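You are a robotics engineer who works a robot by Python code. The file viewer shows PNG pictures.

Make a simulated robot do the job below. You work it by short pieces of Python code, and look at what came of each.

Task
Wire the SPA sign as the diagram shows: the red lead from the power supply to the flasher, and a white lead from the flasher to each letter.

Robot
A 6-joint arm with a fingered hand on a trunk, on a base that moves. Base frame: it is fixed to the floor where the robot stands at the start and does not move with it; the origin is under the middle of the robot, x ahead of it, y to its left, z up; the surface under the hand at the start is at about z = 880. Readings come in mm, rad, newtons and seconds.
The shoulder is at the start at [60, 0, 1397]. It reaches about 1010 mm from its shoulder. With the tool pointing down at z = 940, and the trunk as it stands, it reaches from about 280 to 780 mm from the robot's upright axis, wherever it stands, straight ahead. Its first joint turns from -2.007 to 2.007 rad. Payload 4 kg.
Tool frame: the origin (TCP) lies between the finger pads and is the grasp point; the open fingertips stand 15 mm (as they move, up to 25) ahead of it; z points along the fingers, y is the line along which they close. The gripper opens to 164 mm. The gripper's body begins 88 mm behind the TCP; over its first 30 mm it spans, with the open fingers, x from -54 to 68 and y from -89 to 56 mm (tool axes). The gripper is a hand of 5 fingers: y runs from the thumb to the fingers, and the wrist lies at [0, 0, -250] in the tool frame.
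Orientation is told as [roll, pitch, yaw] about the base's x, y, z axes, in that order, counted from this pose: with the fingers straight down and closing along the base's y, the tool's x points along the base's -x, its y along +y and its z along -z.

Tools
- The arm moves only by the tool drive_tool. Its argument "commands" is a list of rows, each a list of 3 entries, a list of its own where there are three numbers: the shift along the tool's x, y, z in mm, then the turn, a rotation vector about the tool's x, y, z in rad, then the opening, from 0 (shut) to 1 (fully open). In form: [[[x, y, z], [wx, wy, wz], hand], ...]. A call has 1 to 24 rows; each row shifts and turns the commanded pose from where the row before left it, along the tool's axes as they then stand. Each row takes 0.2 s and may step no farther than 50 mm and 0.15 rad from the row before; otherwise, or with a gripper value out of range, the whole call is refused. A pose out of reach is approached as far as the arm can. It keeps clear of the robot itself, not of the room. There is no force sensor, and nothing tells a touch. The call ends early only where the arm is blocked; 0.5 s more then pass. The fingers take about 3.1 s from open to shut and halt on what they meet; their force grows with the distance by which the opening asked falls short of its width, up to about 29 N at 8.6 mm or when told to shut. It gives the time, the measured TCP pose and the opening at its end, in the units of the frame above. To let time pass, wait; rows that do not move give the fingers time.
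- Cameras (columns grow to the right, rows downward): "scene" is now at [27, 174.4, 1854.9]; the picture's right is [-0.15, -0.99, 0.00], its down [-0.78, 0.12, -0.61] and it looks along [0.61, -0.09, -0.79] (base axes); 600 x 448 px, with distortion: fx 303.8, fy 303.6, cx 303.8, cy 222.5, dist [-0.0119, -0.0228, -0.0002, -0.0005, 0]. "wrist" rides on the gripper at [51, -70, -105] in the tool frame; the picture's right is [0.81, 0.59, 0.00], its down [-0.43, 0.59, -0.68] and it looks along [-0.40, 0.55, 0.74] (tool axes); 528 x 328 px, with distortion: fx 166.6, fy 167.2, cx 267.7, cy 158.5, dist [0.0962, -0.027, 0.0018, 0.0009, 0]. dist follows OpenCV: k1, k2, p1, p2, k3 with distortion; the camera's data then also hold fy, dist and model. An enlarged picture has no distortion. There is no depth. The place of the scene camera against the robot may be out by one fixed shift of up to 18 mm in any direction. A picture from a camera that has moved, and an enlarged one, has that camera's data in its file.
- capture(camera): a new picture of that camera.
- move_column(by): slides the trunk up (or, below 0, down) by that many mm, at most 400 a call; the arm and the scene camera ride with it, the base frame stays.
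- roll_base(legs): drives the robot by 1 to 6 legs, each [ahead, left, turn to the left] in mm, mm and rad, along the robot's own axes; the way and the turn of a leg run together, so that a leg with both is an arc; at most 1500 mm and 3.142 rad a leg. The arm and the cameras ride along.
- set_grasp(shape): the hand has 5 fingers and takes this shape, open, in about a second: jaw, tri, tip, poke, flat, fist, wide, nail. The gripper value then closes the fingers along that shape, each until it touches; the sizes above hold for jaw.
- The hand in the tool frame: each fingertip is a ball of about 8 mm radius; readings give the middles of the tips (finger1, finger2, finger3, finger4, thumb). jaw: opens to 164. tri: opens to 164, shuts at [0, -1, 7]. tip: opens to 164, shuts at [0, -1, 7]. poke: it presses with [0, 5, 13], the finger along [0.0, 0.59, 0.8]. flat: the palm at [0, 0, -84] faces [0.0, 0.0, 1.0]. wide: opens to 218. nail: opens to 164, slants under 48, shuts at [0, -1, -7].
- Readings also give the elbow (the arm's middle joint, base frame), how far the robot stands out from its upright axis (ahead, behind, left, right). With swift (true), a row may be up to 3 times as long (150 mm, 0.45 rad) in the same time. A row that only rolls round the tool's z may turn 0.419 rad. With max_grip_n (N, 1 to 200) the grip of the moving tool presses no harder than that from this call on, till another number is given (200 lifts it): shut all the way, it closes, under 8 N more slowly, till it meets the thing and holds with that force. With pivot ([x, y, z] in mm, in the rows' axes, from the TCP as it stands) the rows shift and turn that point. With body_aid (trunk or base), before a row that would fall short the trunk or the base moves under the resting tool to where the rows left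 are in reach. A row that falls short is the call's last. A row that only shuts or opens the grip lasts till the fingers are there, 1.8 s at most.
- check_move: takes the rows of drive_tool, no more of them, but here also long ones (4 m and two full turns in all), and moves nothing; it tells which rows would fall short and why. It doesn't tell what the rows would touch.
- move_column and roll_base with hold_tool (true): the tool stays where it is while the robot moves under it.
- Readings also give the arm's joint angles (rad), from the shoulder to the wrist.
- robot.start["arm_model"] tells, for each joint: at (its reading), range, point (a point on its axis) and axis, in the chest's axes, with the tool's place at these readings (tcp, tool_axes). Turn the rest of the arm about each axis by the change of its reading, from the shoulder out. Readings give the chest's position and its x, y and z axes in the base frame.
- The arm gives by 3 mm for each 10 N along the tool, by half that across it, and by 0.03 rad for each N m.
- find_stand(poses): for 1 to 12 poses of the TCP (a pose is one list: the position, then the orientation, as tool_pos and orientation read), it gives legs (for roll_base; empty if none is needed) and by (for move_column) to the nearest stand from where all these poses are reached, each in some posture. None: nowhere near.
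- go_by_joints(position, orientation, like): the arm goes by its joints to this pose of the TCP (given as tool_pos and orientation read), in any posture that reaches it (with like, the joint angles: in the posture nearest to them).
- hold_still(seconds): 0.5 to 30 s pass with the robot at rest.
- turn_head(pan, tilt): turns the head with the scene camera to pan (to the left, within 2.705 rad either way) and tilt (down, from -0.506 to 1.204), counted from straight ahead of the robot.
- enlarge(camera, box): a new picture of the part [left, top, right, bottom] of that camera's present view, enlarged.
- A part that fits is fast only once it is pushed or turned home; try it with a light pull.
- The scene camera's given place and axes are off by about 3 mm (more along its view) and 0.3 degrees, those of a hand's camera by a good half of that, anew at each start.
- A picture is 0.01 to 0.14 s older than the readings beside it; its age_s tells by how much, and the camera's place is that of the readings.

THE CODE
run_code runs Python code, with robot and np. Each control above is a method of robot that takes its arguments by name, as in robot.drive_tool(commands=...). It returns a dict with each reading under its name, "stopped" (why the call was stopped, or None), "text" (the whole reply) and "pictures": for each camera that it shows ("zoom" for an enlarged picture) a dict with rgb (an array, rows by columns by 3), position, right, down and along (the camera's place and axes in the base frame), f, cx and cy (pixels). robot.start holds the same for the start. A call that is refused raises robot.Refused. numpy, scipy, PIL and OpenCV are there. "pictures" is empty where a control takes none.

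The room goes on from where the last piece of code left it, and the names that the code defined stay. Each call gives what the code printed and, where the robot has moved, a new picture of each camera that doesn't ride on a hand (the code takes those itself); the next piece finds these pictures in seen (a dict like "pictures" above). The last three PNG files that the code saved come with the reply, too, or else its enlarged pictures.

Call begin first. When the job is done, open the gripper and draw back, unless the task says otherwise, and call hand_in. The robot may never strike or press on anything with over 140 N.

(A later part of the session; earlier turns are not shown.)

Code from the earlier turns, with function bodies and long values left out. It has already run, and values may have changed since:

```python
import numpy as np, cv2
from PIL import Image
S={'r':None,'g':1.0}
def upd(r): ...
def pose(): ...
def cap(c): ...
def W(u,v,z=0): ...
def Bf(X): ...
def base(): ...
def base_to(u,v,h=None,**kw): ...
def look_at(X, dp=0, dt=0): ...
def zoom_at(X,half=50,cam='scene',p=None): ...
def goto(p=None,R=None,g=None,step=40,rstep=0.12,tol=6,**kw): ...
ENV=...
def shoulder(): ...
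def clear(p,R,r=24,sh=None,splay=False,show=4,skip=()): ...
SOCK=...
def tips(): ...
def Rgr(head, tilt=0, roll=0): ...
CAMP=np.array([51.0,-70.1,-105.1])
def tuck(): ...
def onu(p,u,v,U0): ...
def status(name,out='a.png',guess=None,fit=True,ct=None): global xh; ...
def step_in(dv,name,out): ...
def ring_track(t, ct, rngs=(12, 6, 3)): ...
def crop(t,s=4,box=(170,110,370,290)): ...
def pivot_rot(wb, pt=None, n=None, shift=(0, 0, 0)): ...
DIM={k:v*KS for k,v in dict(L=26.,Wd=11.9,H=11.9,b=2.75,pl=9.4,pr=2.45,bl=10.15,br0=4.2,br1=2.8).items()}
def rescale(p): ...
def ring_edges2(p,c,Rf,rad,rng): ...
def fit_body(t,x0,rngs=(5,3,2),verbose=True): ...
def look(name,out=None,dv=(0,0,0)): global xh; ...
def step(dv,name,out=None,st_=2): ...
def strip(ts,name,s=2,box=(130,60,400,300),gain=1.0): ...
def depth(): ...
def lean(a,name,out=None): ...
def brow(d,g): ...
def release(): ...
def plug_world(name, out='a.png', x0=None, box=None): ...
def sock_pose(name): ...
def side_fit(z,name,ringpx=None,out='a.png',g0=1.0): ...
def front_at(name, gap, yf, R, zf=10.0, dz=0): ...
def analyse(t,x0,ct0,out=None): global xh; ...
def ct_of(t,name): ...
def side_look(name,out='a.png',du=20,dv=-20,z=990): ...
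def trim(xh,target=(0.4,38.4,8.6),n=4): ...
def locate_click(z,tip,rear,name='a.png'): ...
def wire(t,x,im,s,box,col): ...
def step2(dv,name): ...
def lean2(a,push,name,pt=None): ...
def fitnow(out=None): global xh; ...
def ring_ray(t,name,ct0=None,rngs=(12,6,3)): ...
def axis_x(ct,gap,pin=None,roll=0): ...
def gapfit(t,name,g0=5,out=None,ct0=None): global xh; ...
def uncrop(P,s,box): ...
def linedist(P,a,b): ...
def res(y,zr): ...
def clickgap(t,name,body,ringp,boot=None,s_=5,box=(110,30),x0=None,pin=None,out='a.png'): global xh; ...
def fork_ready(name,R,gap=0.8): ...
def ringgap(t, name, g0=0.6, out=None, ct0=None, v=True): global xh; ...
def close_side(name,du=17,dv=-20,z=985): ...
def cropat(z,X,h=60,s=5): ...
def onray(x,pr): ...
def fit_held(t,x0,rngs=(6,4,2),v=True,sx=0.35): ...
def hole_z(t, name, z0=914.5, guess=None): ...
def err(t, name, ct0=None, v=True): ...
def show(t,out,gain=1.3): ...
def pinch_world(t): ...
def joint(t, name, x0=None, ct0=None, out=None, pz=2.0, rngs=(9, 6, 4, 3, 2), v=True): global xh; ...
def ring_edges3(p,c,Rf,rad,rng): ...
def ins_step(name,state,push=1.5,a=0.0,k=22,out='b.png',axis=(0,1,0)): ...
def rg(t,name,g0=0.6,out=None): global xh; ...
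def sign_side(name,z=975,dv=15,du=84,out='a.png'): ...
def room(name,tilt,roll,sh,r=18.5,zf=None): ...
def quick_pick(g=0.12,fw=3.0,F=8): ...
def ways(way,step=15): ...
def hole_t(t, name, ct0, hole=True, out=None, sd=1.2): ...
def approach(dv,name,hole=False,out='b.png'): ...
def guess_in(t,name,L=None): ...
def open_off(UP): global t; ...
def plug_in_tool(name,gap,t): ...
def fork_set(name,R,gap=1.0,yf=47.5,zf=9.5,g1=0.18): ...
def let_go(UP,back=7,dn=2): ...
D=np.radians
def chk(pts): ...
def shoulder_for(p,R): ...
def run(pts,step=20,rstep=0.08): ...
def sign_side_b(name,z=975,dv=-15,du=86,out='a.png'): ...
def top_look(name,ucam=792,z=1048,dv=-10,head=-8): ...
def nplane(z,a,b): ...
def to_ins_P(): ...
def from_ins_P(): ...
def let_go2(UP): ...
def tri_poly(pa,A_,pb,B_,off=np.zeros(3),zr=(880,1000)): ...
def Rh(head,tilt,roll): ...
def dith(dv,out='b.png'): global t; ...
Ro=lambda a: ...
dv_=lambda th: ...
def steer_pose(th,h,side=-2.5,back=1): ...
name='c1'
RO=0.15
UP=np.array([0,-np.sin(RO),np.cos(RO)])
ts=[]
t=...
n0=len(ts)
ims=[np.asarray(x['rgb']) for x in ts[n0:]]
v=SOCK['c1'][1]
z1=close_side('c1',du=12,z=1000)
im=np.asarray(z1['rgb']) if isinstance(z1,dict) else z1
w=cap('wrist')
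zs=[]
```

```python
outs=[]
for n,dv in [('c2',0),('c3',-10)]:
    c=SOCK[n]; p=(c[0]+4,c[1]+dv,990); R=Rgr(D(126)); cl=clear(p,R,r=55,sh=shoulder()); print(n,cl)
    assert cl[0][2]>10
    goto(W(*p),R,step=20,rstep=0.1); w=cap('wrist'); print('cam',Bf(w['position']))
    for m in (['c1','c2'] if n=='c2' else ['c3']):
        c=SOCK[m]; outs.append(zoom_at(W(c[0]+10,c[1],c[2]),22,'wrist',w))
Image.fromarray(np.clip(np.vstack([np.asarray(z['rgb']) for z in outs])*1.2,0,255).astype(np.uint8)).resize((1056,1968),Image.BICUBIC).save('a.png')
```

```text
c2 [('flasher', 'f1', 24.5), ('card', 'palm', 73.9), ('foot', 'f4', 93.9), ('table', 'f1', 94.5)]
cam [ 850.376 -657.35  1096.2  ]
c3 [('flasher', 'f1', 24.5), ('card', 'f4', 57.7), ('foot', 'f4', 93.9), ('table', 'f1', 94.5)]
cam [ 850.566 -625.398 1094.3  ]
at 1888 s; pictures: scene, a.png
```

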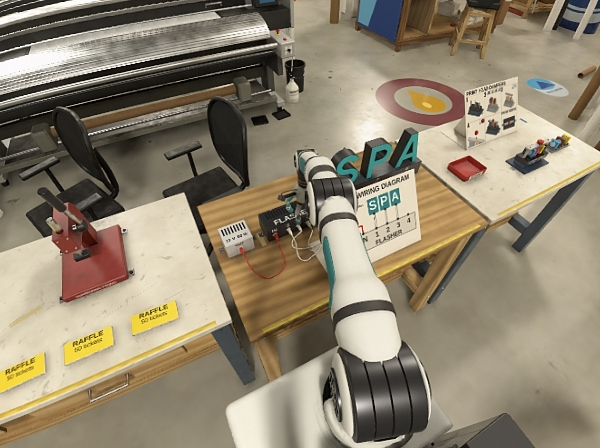

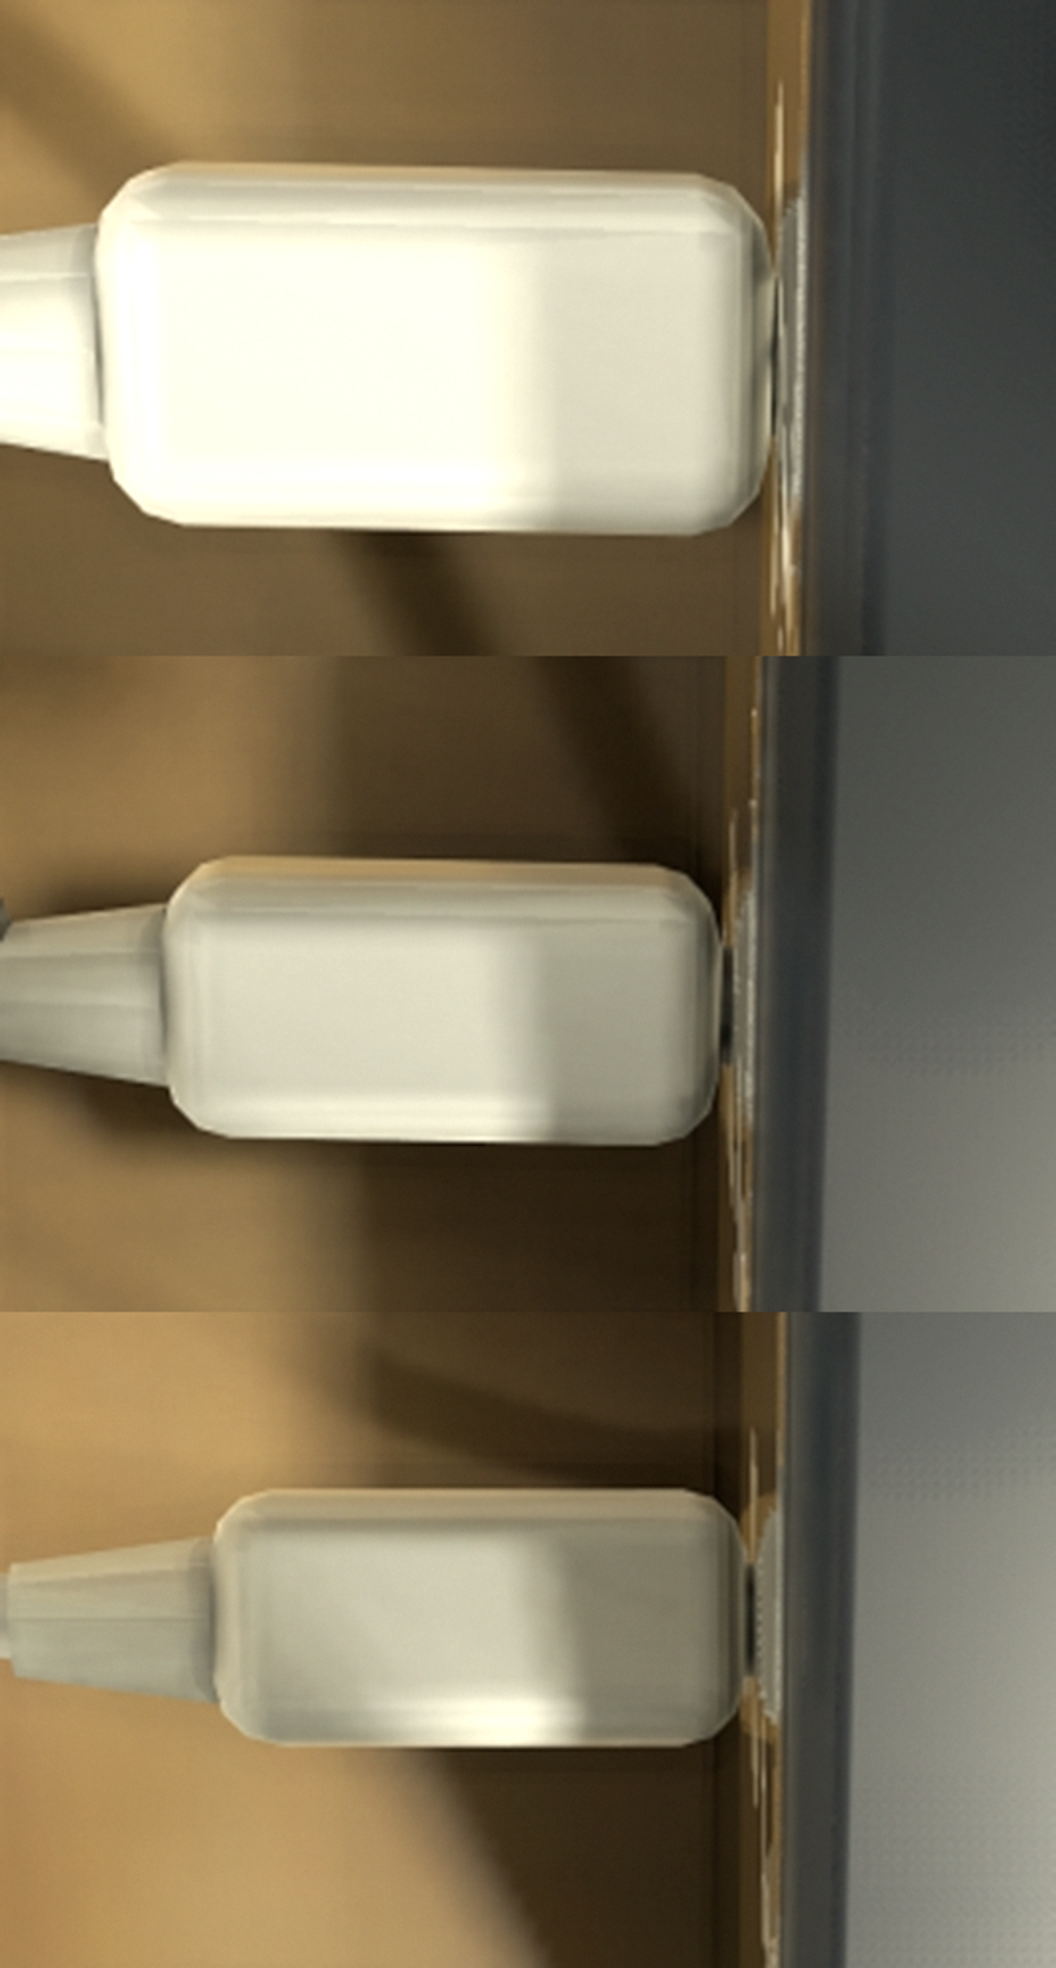

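```python
print(DIM)
R=Rgr(D(126))
goto(W(858,-660,1020),R,step=20); w=cap('wrist'); zin=None
c=SOCK['IN']; goto(W(c[0]+4,c[1]-5,1000),R,step=20); w=cap('wrist'); print('cam',Bf(w['position'])); zin=zoom_at(W(c[0]+10,c[1],c[2]),26,'wrist',w)
c=SOCK['OUT']; p=(c[0]+5,c[1]-10,1010); cl=clear(p,R,r=55,sh=shoulder()); print(cl); assert cl[0][2]>10
run([((853,-740,1030),R),(p,R)]); w=cap('wrist'); print('cam',Bf(w['position'])); zo=zoom_at(W(c[0]+10,c[1],c[2]),26,'wrist',w)
Image.fromarray(np.clip(np.vstack([np.asarray(z['rgb']) for z in (zin,zo)])*1.1,0,255).astype(np.uint8)).resize((1056,1312),Image.BICUBIC).save('a.png')
```

```text
{'L': 25.506, 'Wd': 11.6739, 'H': 11.6739, 'b': 2.69775, 'pl': 9.221400000000001, 'pr': 2.4034500000000003, 'bl': 9.95715, 'br0': 4.1202000000000005, 'br1': 2.7468}
cam [ 852.628 -765.477 1104.9  ]
[('supply', 'f2', 49.5), ('flasher', 'f3', 80.9), ('table', 'f1', 114.5), ('card', 'f3', 230.1)]
cam [ 851.446 -916.8   1113.8  ]
at 1894 s; pictures: scene, a.png
```

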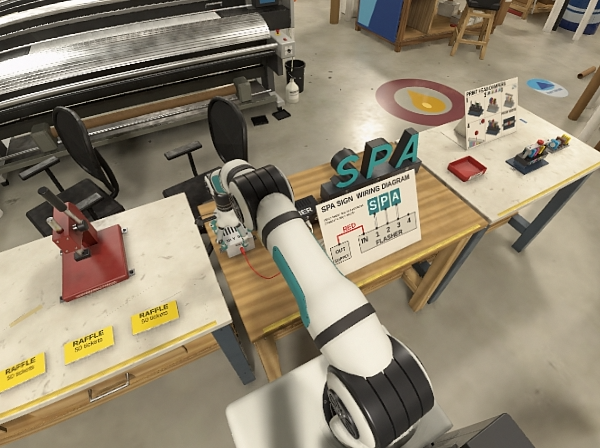

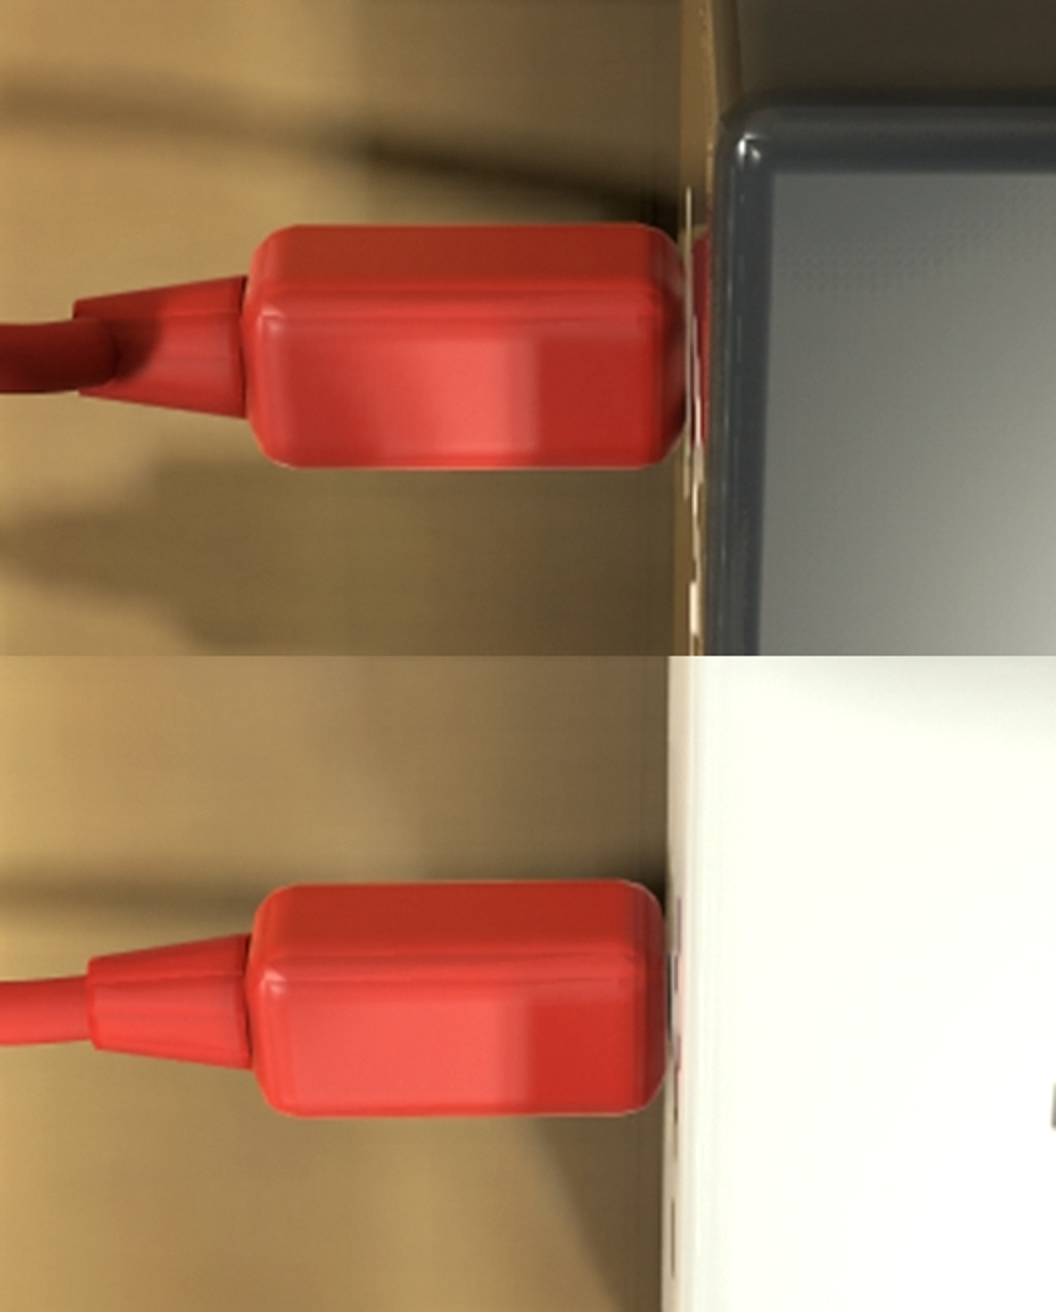

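```python
goto(W(900,-800,1230),Rgr(D(126)),g=0.6)
look_at(W(1000,-350,1010)); zd=zoom_at(W(1000,-350,1010),75)
Image.fromarray(np.asarray(zd['rgb'])).resize((1200,896),Image.BICUBIC).save('a.png')
print(ENV); print(base(), shoulder(), CAMP)
```

```text
{'table': ((500, -910, 700), (1185, 210, 880)), 'supply': ((750, -868, 880), (848, -760, 945)), 'flasher': ((750, -701, 880), (848, -447, 950)), 'sign': ((709, -390, 880), (785, 127, 952)), 'letters': ((720, -365, 950), (778, 115, 1118)), 'foot': ((930, -566, 880), (1124, -142, 884)), 'tray': ((810, 276, 880), (946, 430, 912)), 'fixture': ((925, 575, 880), (1050, 800, 1000))}
[1599.629 -780.882    3.138] [1536.682 -781.399 1401.483] [  51.   -70.1 -105.1]
at 1898 s; pictures: scene, a.png
```

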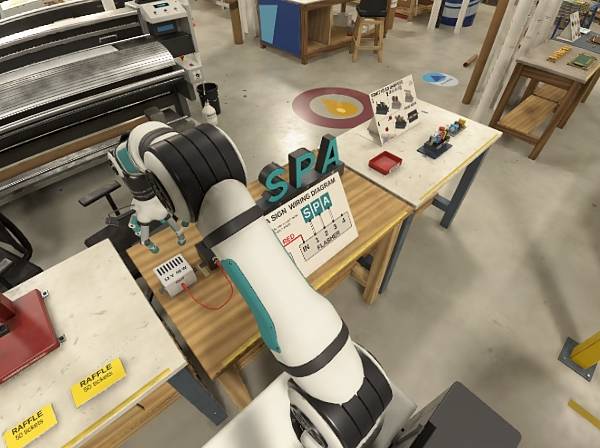

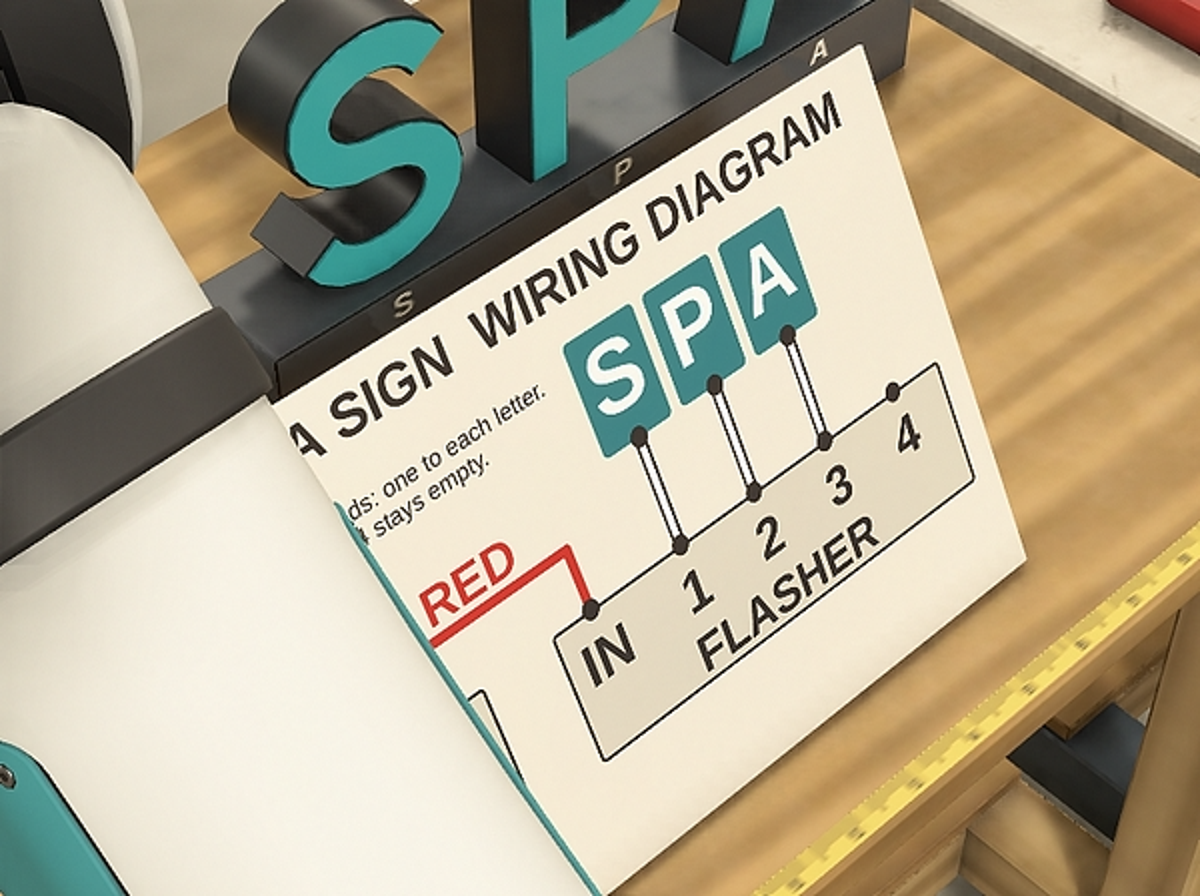

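```python
look_at(W(1700,-100,0)); s=cap('scene'); Image.fromarray(np.asarray(s['rgb'])).resize((1200,896),Image.BICUBIC).save('a.png')
print({k:v for k,v in S['r'].items() if 'stands' in k or 'out' in k})
```

```text
{'stands out': [780.0, 341.0, 308.0, 308.0]}
at 1901 s; pictures: scene, a.png
```

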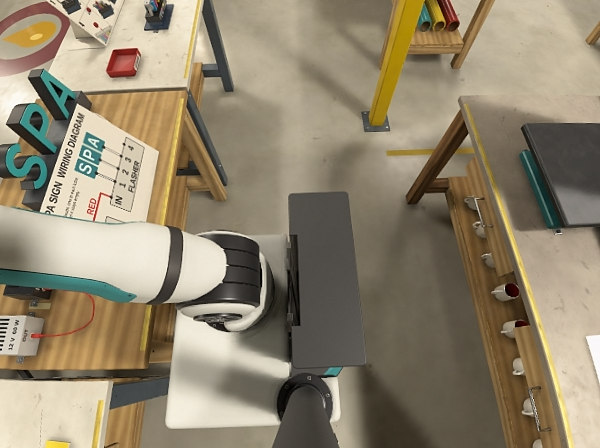

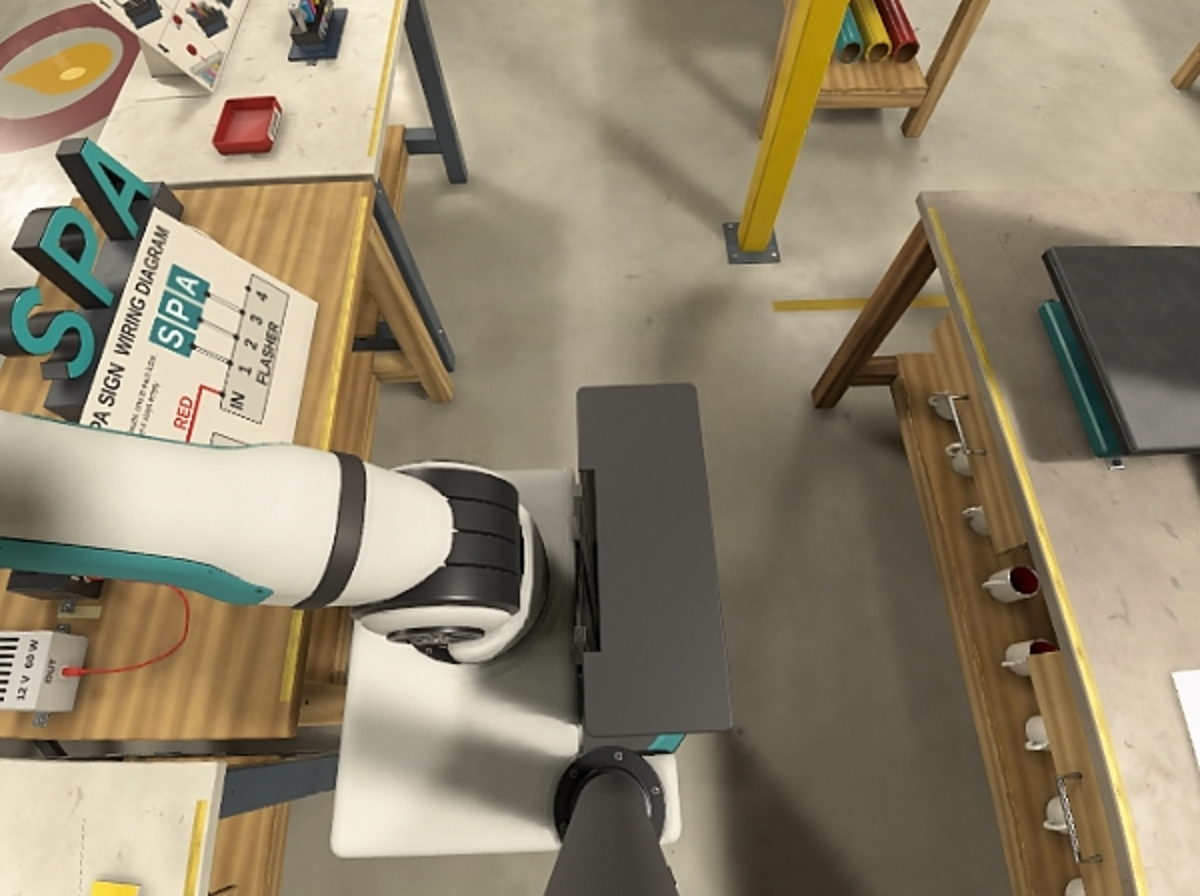

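```python
base_to(1575,-230,np.pi)
R=Rgr(D(126))
for n in 'SPA':
    c=SOCK[n]; p=(792,c[1]-50,1185); print(n,clear(p,R,r=55,sh=shoulder_for(p,R)))
chk([((792,SOCK[n][1]-50,1185),R) for n in 'SPA'])
```

```text
base [1566.768 -228.488    3.141]
S [('letters', 'f2', 51.5), ('card', 'f4', 111.9), ('sign', 'f2', 217.5), ('flasher', 'f1', 225.6)]
P [('letters', 'f1', 51.5), ('card', 'f4', 111.9), ('sign', 'f1', 217.5), ('table', 'f1', 289.5)]
A [('letters', 'f1', 51.5), ('card', 'th', 154.6), ('sign', 'f1', 217.5), ('table', 'f1', 289.5)]
(792, -349.6, 1185) (726, 'j6', 1.24)
(792, np.float64(-179.5), 1185) (719, 'j6', 1.21)
(792, -10.100000000000001, 1185) (747, 'j6', 1.34)
every row is in reach
fingertips at the last pose, as now bent (base frame): [[742.0, 170.0, 1178.0], [703.0, 224.0, 1178.0], [744.0, 279.0, 1179.0], [807.0, 257.0, 1178.0], [806.0, 190.0, 1178.0]] 3
at 1904 s; pictures: scene
```

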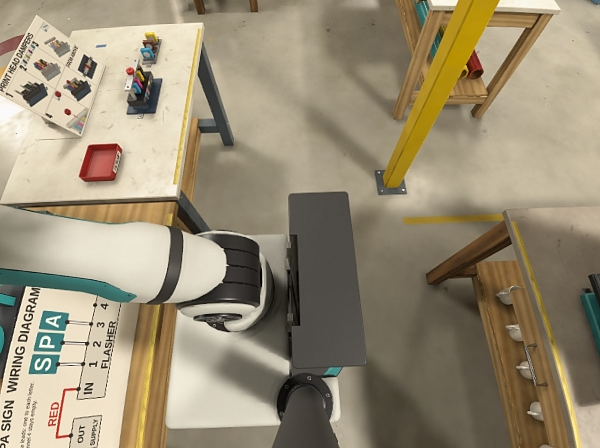

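```python
outs=[]
goto(W(792,-300,1230),R)
for n in 'SPA':
    c=SOCK[n]; goto(W(792,c[1]-50,1185),R,step=25); w=cap('wrist'); print(n,'cam',Bf(w['position']))
    outs.append(zoom_at(W(c[0]+12,c[1],c[2]),16,'wrist',w))
    if n=='S': Image.fromarray(np.asarray(w['rgb'])).resize((1056,656),Image.BICUBIC).save('b.png')
Image.fromarray(np.clip(np.vstack([np.asarray(z['rgb']) for z in outs])*1.4,0,255).astype(np.uint8)).resize((1056,1968),Image.BICUBIC).save('a.png')
```

```text
S cam [ 792.398 -437.749 1290.5  ]
P cam [ 791.797 -266.003 1288.2  ]
A cam [ 792.573  -96.249 1286.7  ]
at 1911 s; pictures: scene, b.png, a.png
```

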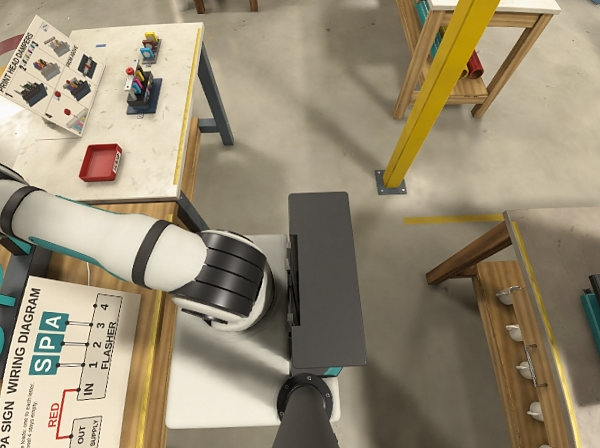

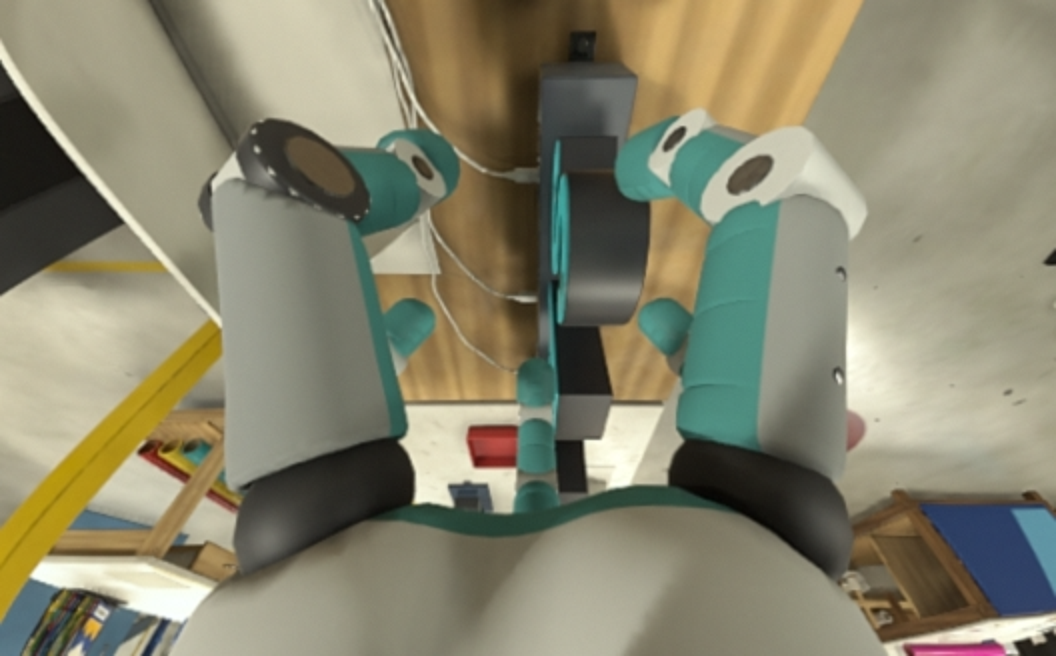

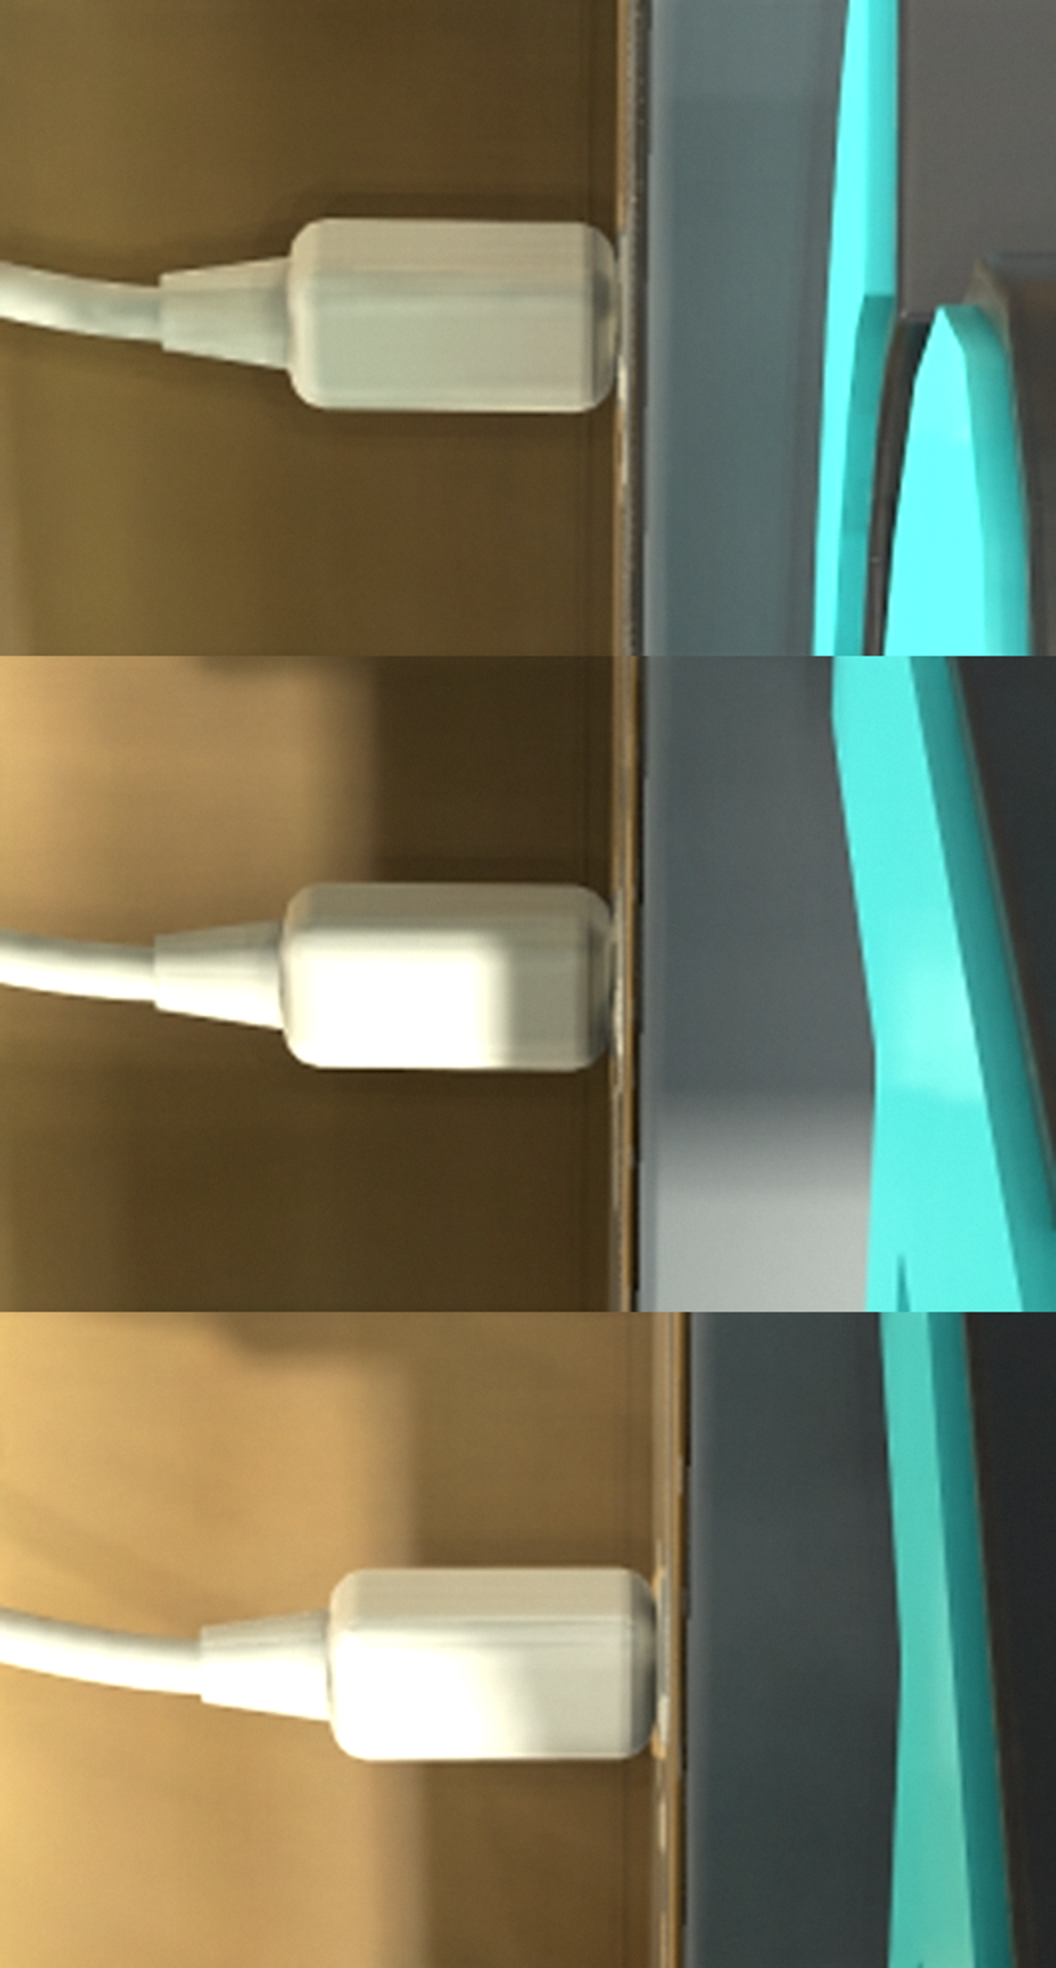

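```python
goto(W(860,-100,1260),Rgr(D(126)),g=1.0)
goto(W(900,-560,1260),Rgr(D(126)))
w=cap('wrist'); Image.fromarray(np.asarray(w['rgb'])).resize((1056,656),Image.BICUBIC).save('a.png')
z=zoom_at(W(880,-560,915),60,'wrist',w); Image.fromarray(np.clip(np.asarray(z['rgb'])*1.2,0,255).astype(np.uint8)).resize((1056,656),Image.BICUBIC).save('b.png')
goto(W(1050,-300,1330),Rgr(D(170))); tuck(); print(Bf(pose()[0]))
base_to(1690,-900,np.pi)
look_at(W(850,-450,920)); s=cap('scene'); zz=zoom_at(W(850,-450,950),150); Image.fromarray(np.asarray(zz['rgb'])).resize((1200,896),Image.BICUBIC).save('c.png')
```

```text
[1117.78  -228.146 1400.7  ]
base [1694.408 -905.189    3.14 ]
at 1928 s; pictures: scene, a.png, b.png, c.png
```

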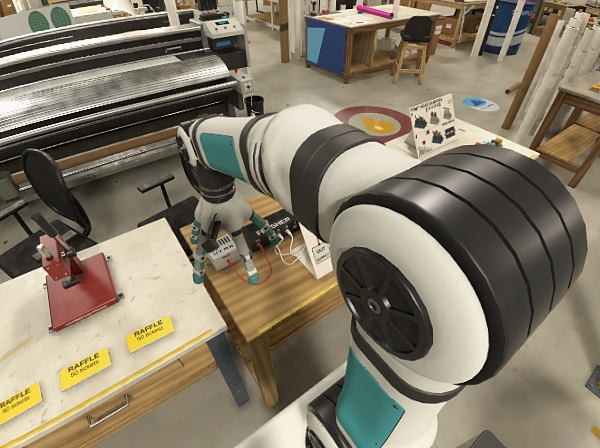

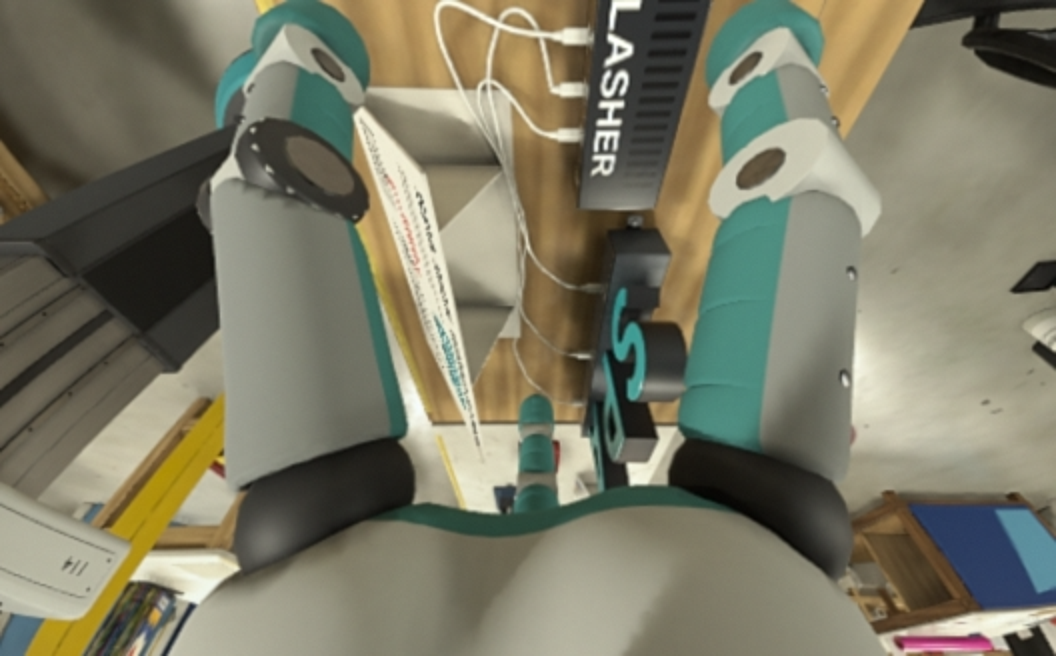

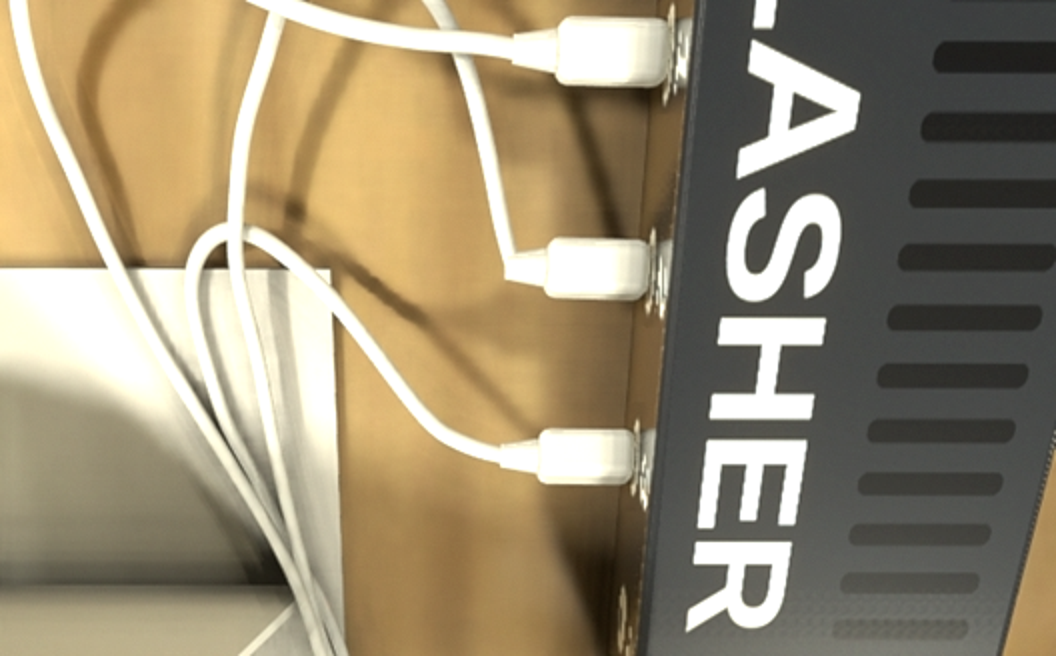

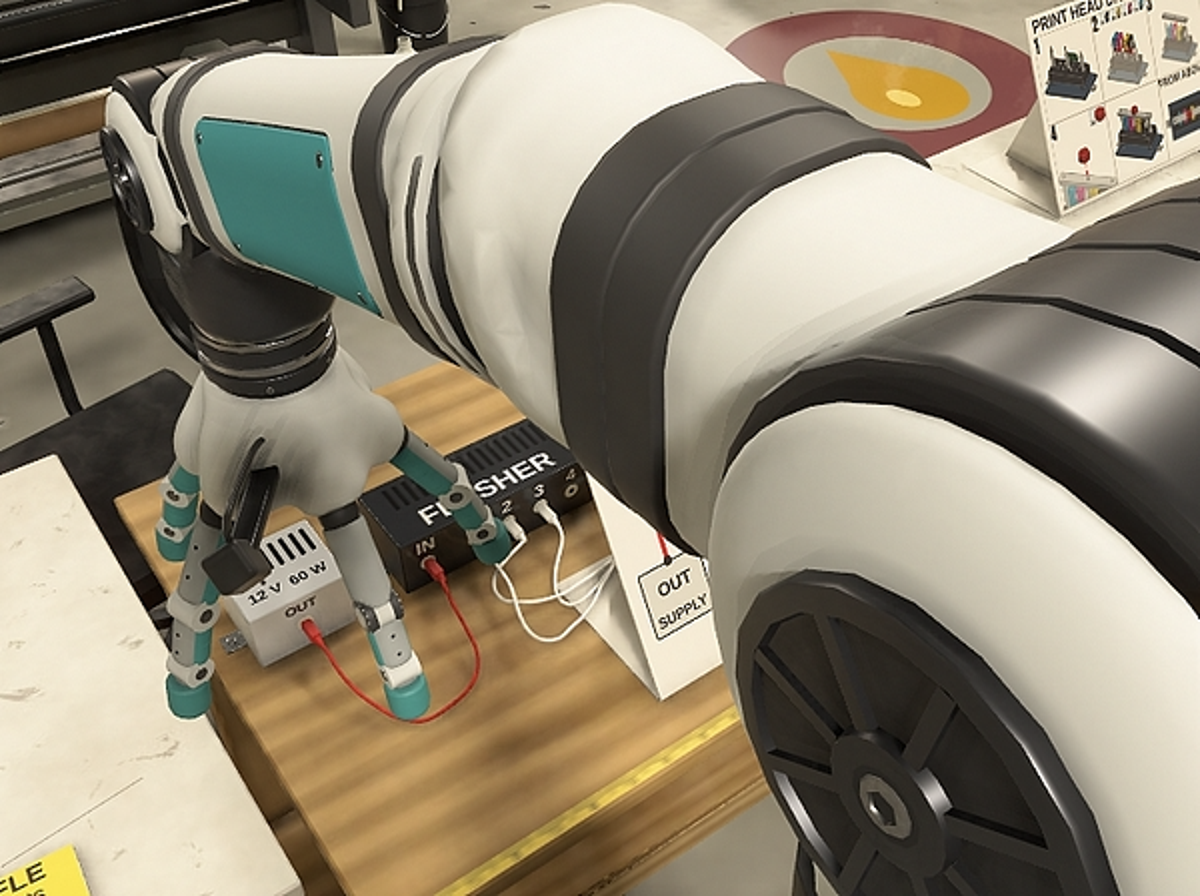

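```python
goto(W(1340,-1230,1300),Rgr(D(220)))
upd(robot.hold_still(seconds=10))
look_at(W(850,-450,920)); s=cap('scene')
zz=zoom_at(W(850,-450,950),140); Image.fromarray(np.asarray(zz['rgb'])).resize((1200,896),Image.BICUBIC).save('a.png')
zz=zoom_at(W(870,-660,915),55); Image.fromarray(np.asarray(zz['rgb'])).resize((1200,896),Image.BICUBIC).save('b.png')
Image.fromarray(np.asarray(robot.start['pictures']['scene']['rgb'])).resize((1200,896),Image.BICUBIC).save('c.png')
print(Bf(pose()[0])); tips()
```

```text
[ 1339.749 -1231.228  1300.   ]
w 164.1 tips [[85.1, -27.6, 6.9], [52.7, 72.8, 6.5], [-52.8, 73.0, 7.6], [-85.0, -27.9, 7.0], [0.4, -90.4, 7.2]] tcp [ 1339.7 -1231.2  1300. ]
at 1942 s; pictures: scene, a.png, b.png, c.png
```

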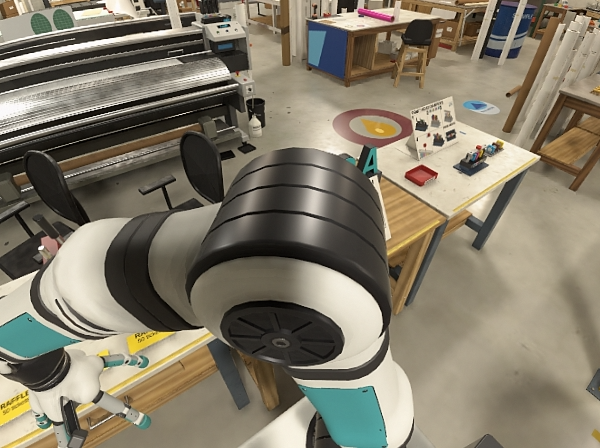

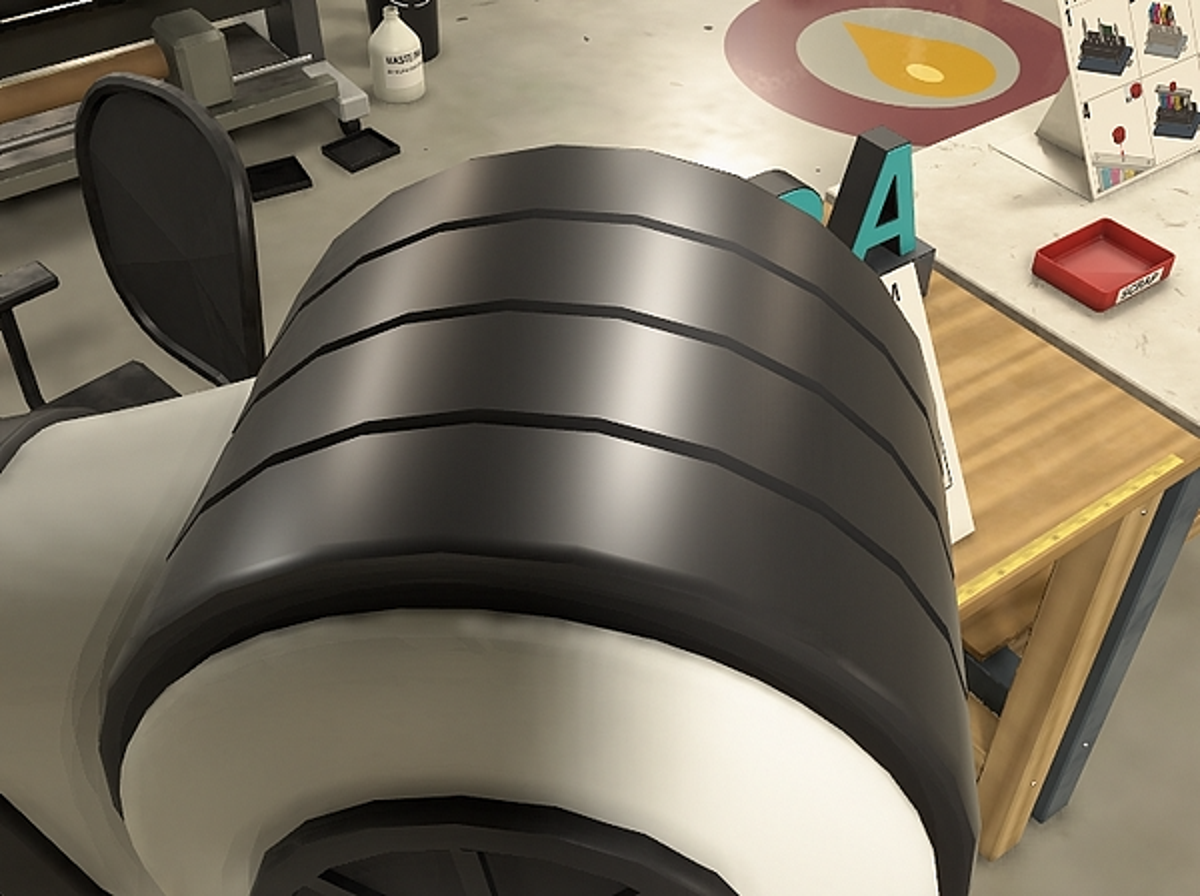

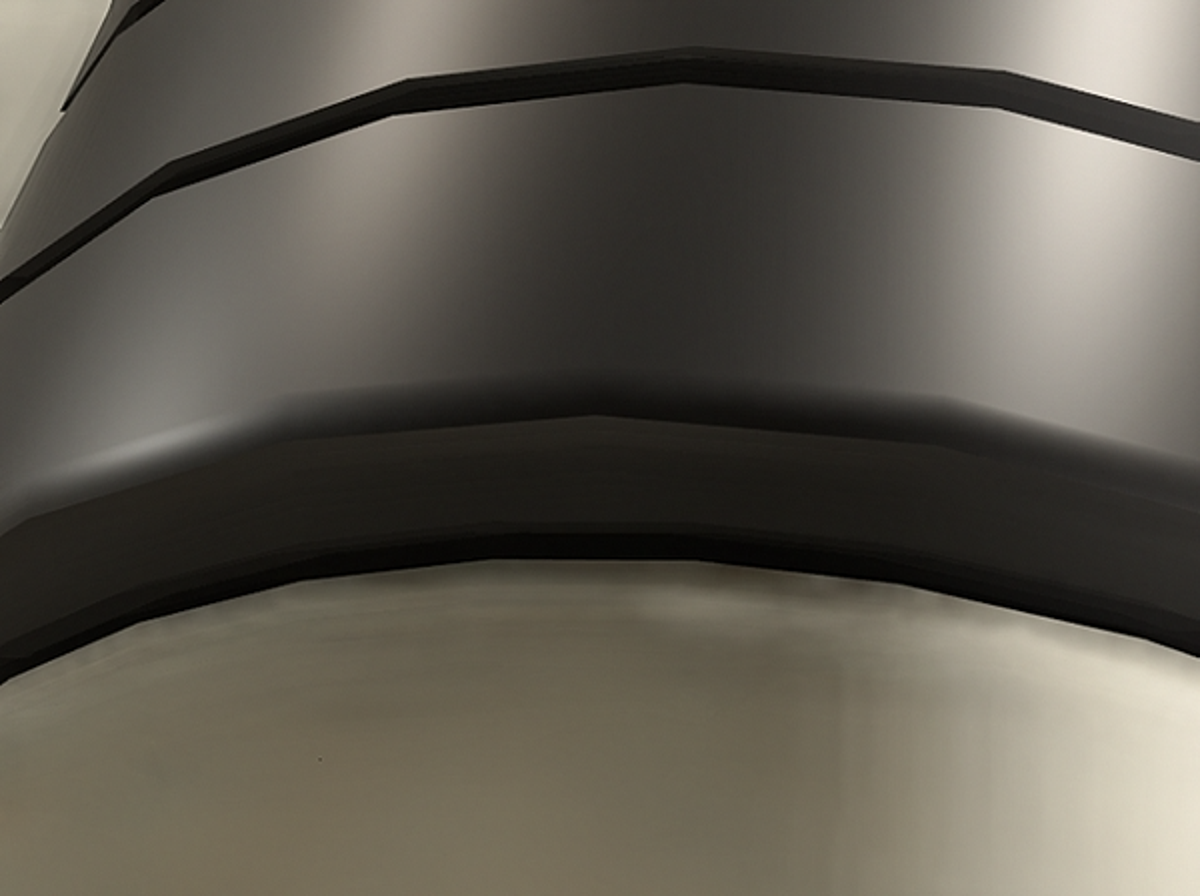

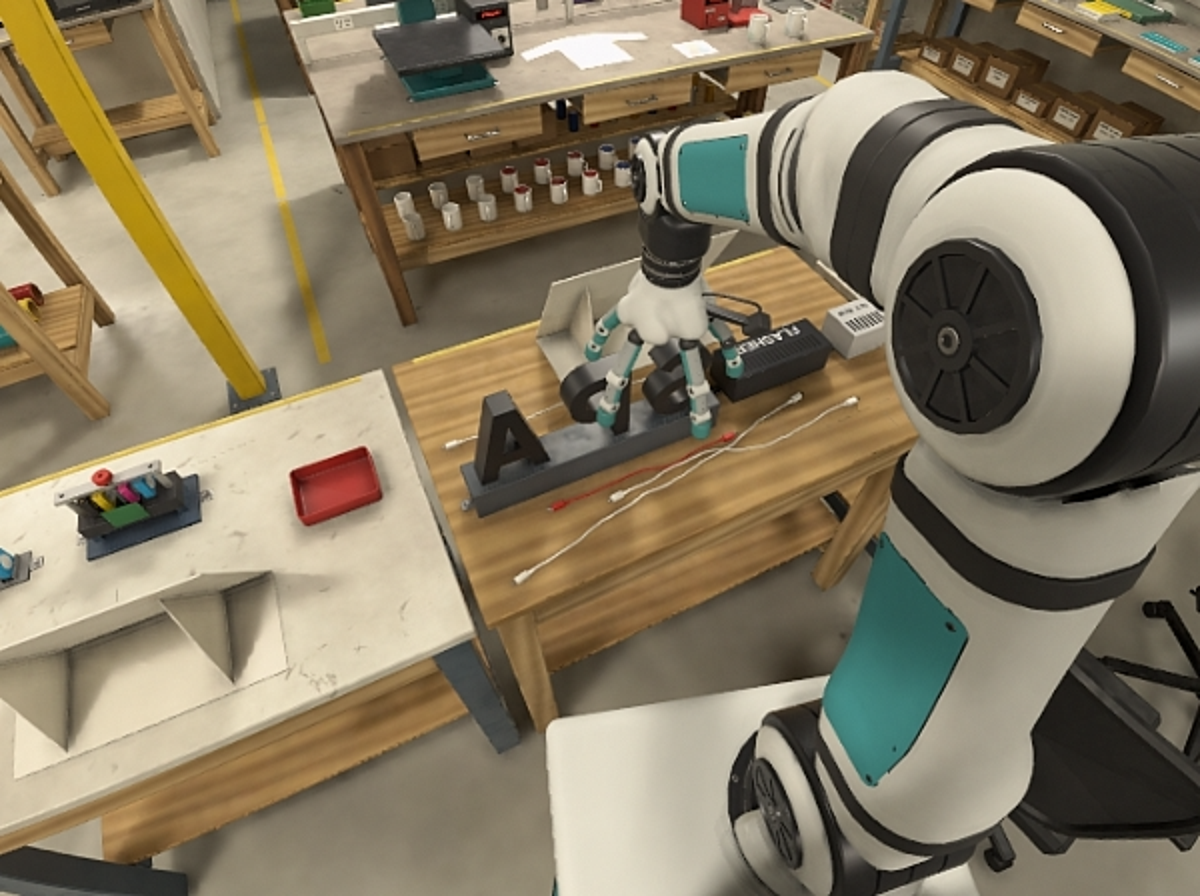

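```python
run([((1240,-905,1320),Rgr(D(180))),((1350,-570,1300),Rgr(D(135))),((1580,-420,1250),Rgr(D(103)))],step=40,rstep=0.12)
look_at(W(850,-450,920)); s=cap('scene')
zz=zoom_at(W(850,-450,950),140); Image.fromarray(np.asarray(zz['rgb'])).resize((1200,896),Image.BICUBIC).save('a.png')
zz=zoom_at(W(870,-660,915),55); Image.fromarray(np.asarray(zz['rgb'])).resize((1200,896),Image.BICUBIC).save('b.png')
print(Bf(pose()[0])); tips()
```

```text
[1575.568 -417.816 1249.   ]
w 164.1 tips [[85.1, -27.6, 6.9], [52.7, 72.8, 6.5], [-52.8, 73.0, 7.6], [-85.0, -27.9, 7.0], [0.4, -90.4, 7.2]] tcp [1575.6 -417.8 1249. ]
at 1951 s; pictures: scene, a.png, b.png
```

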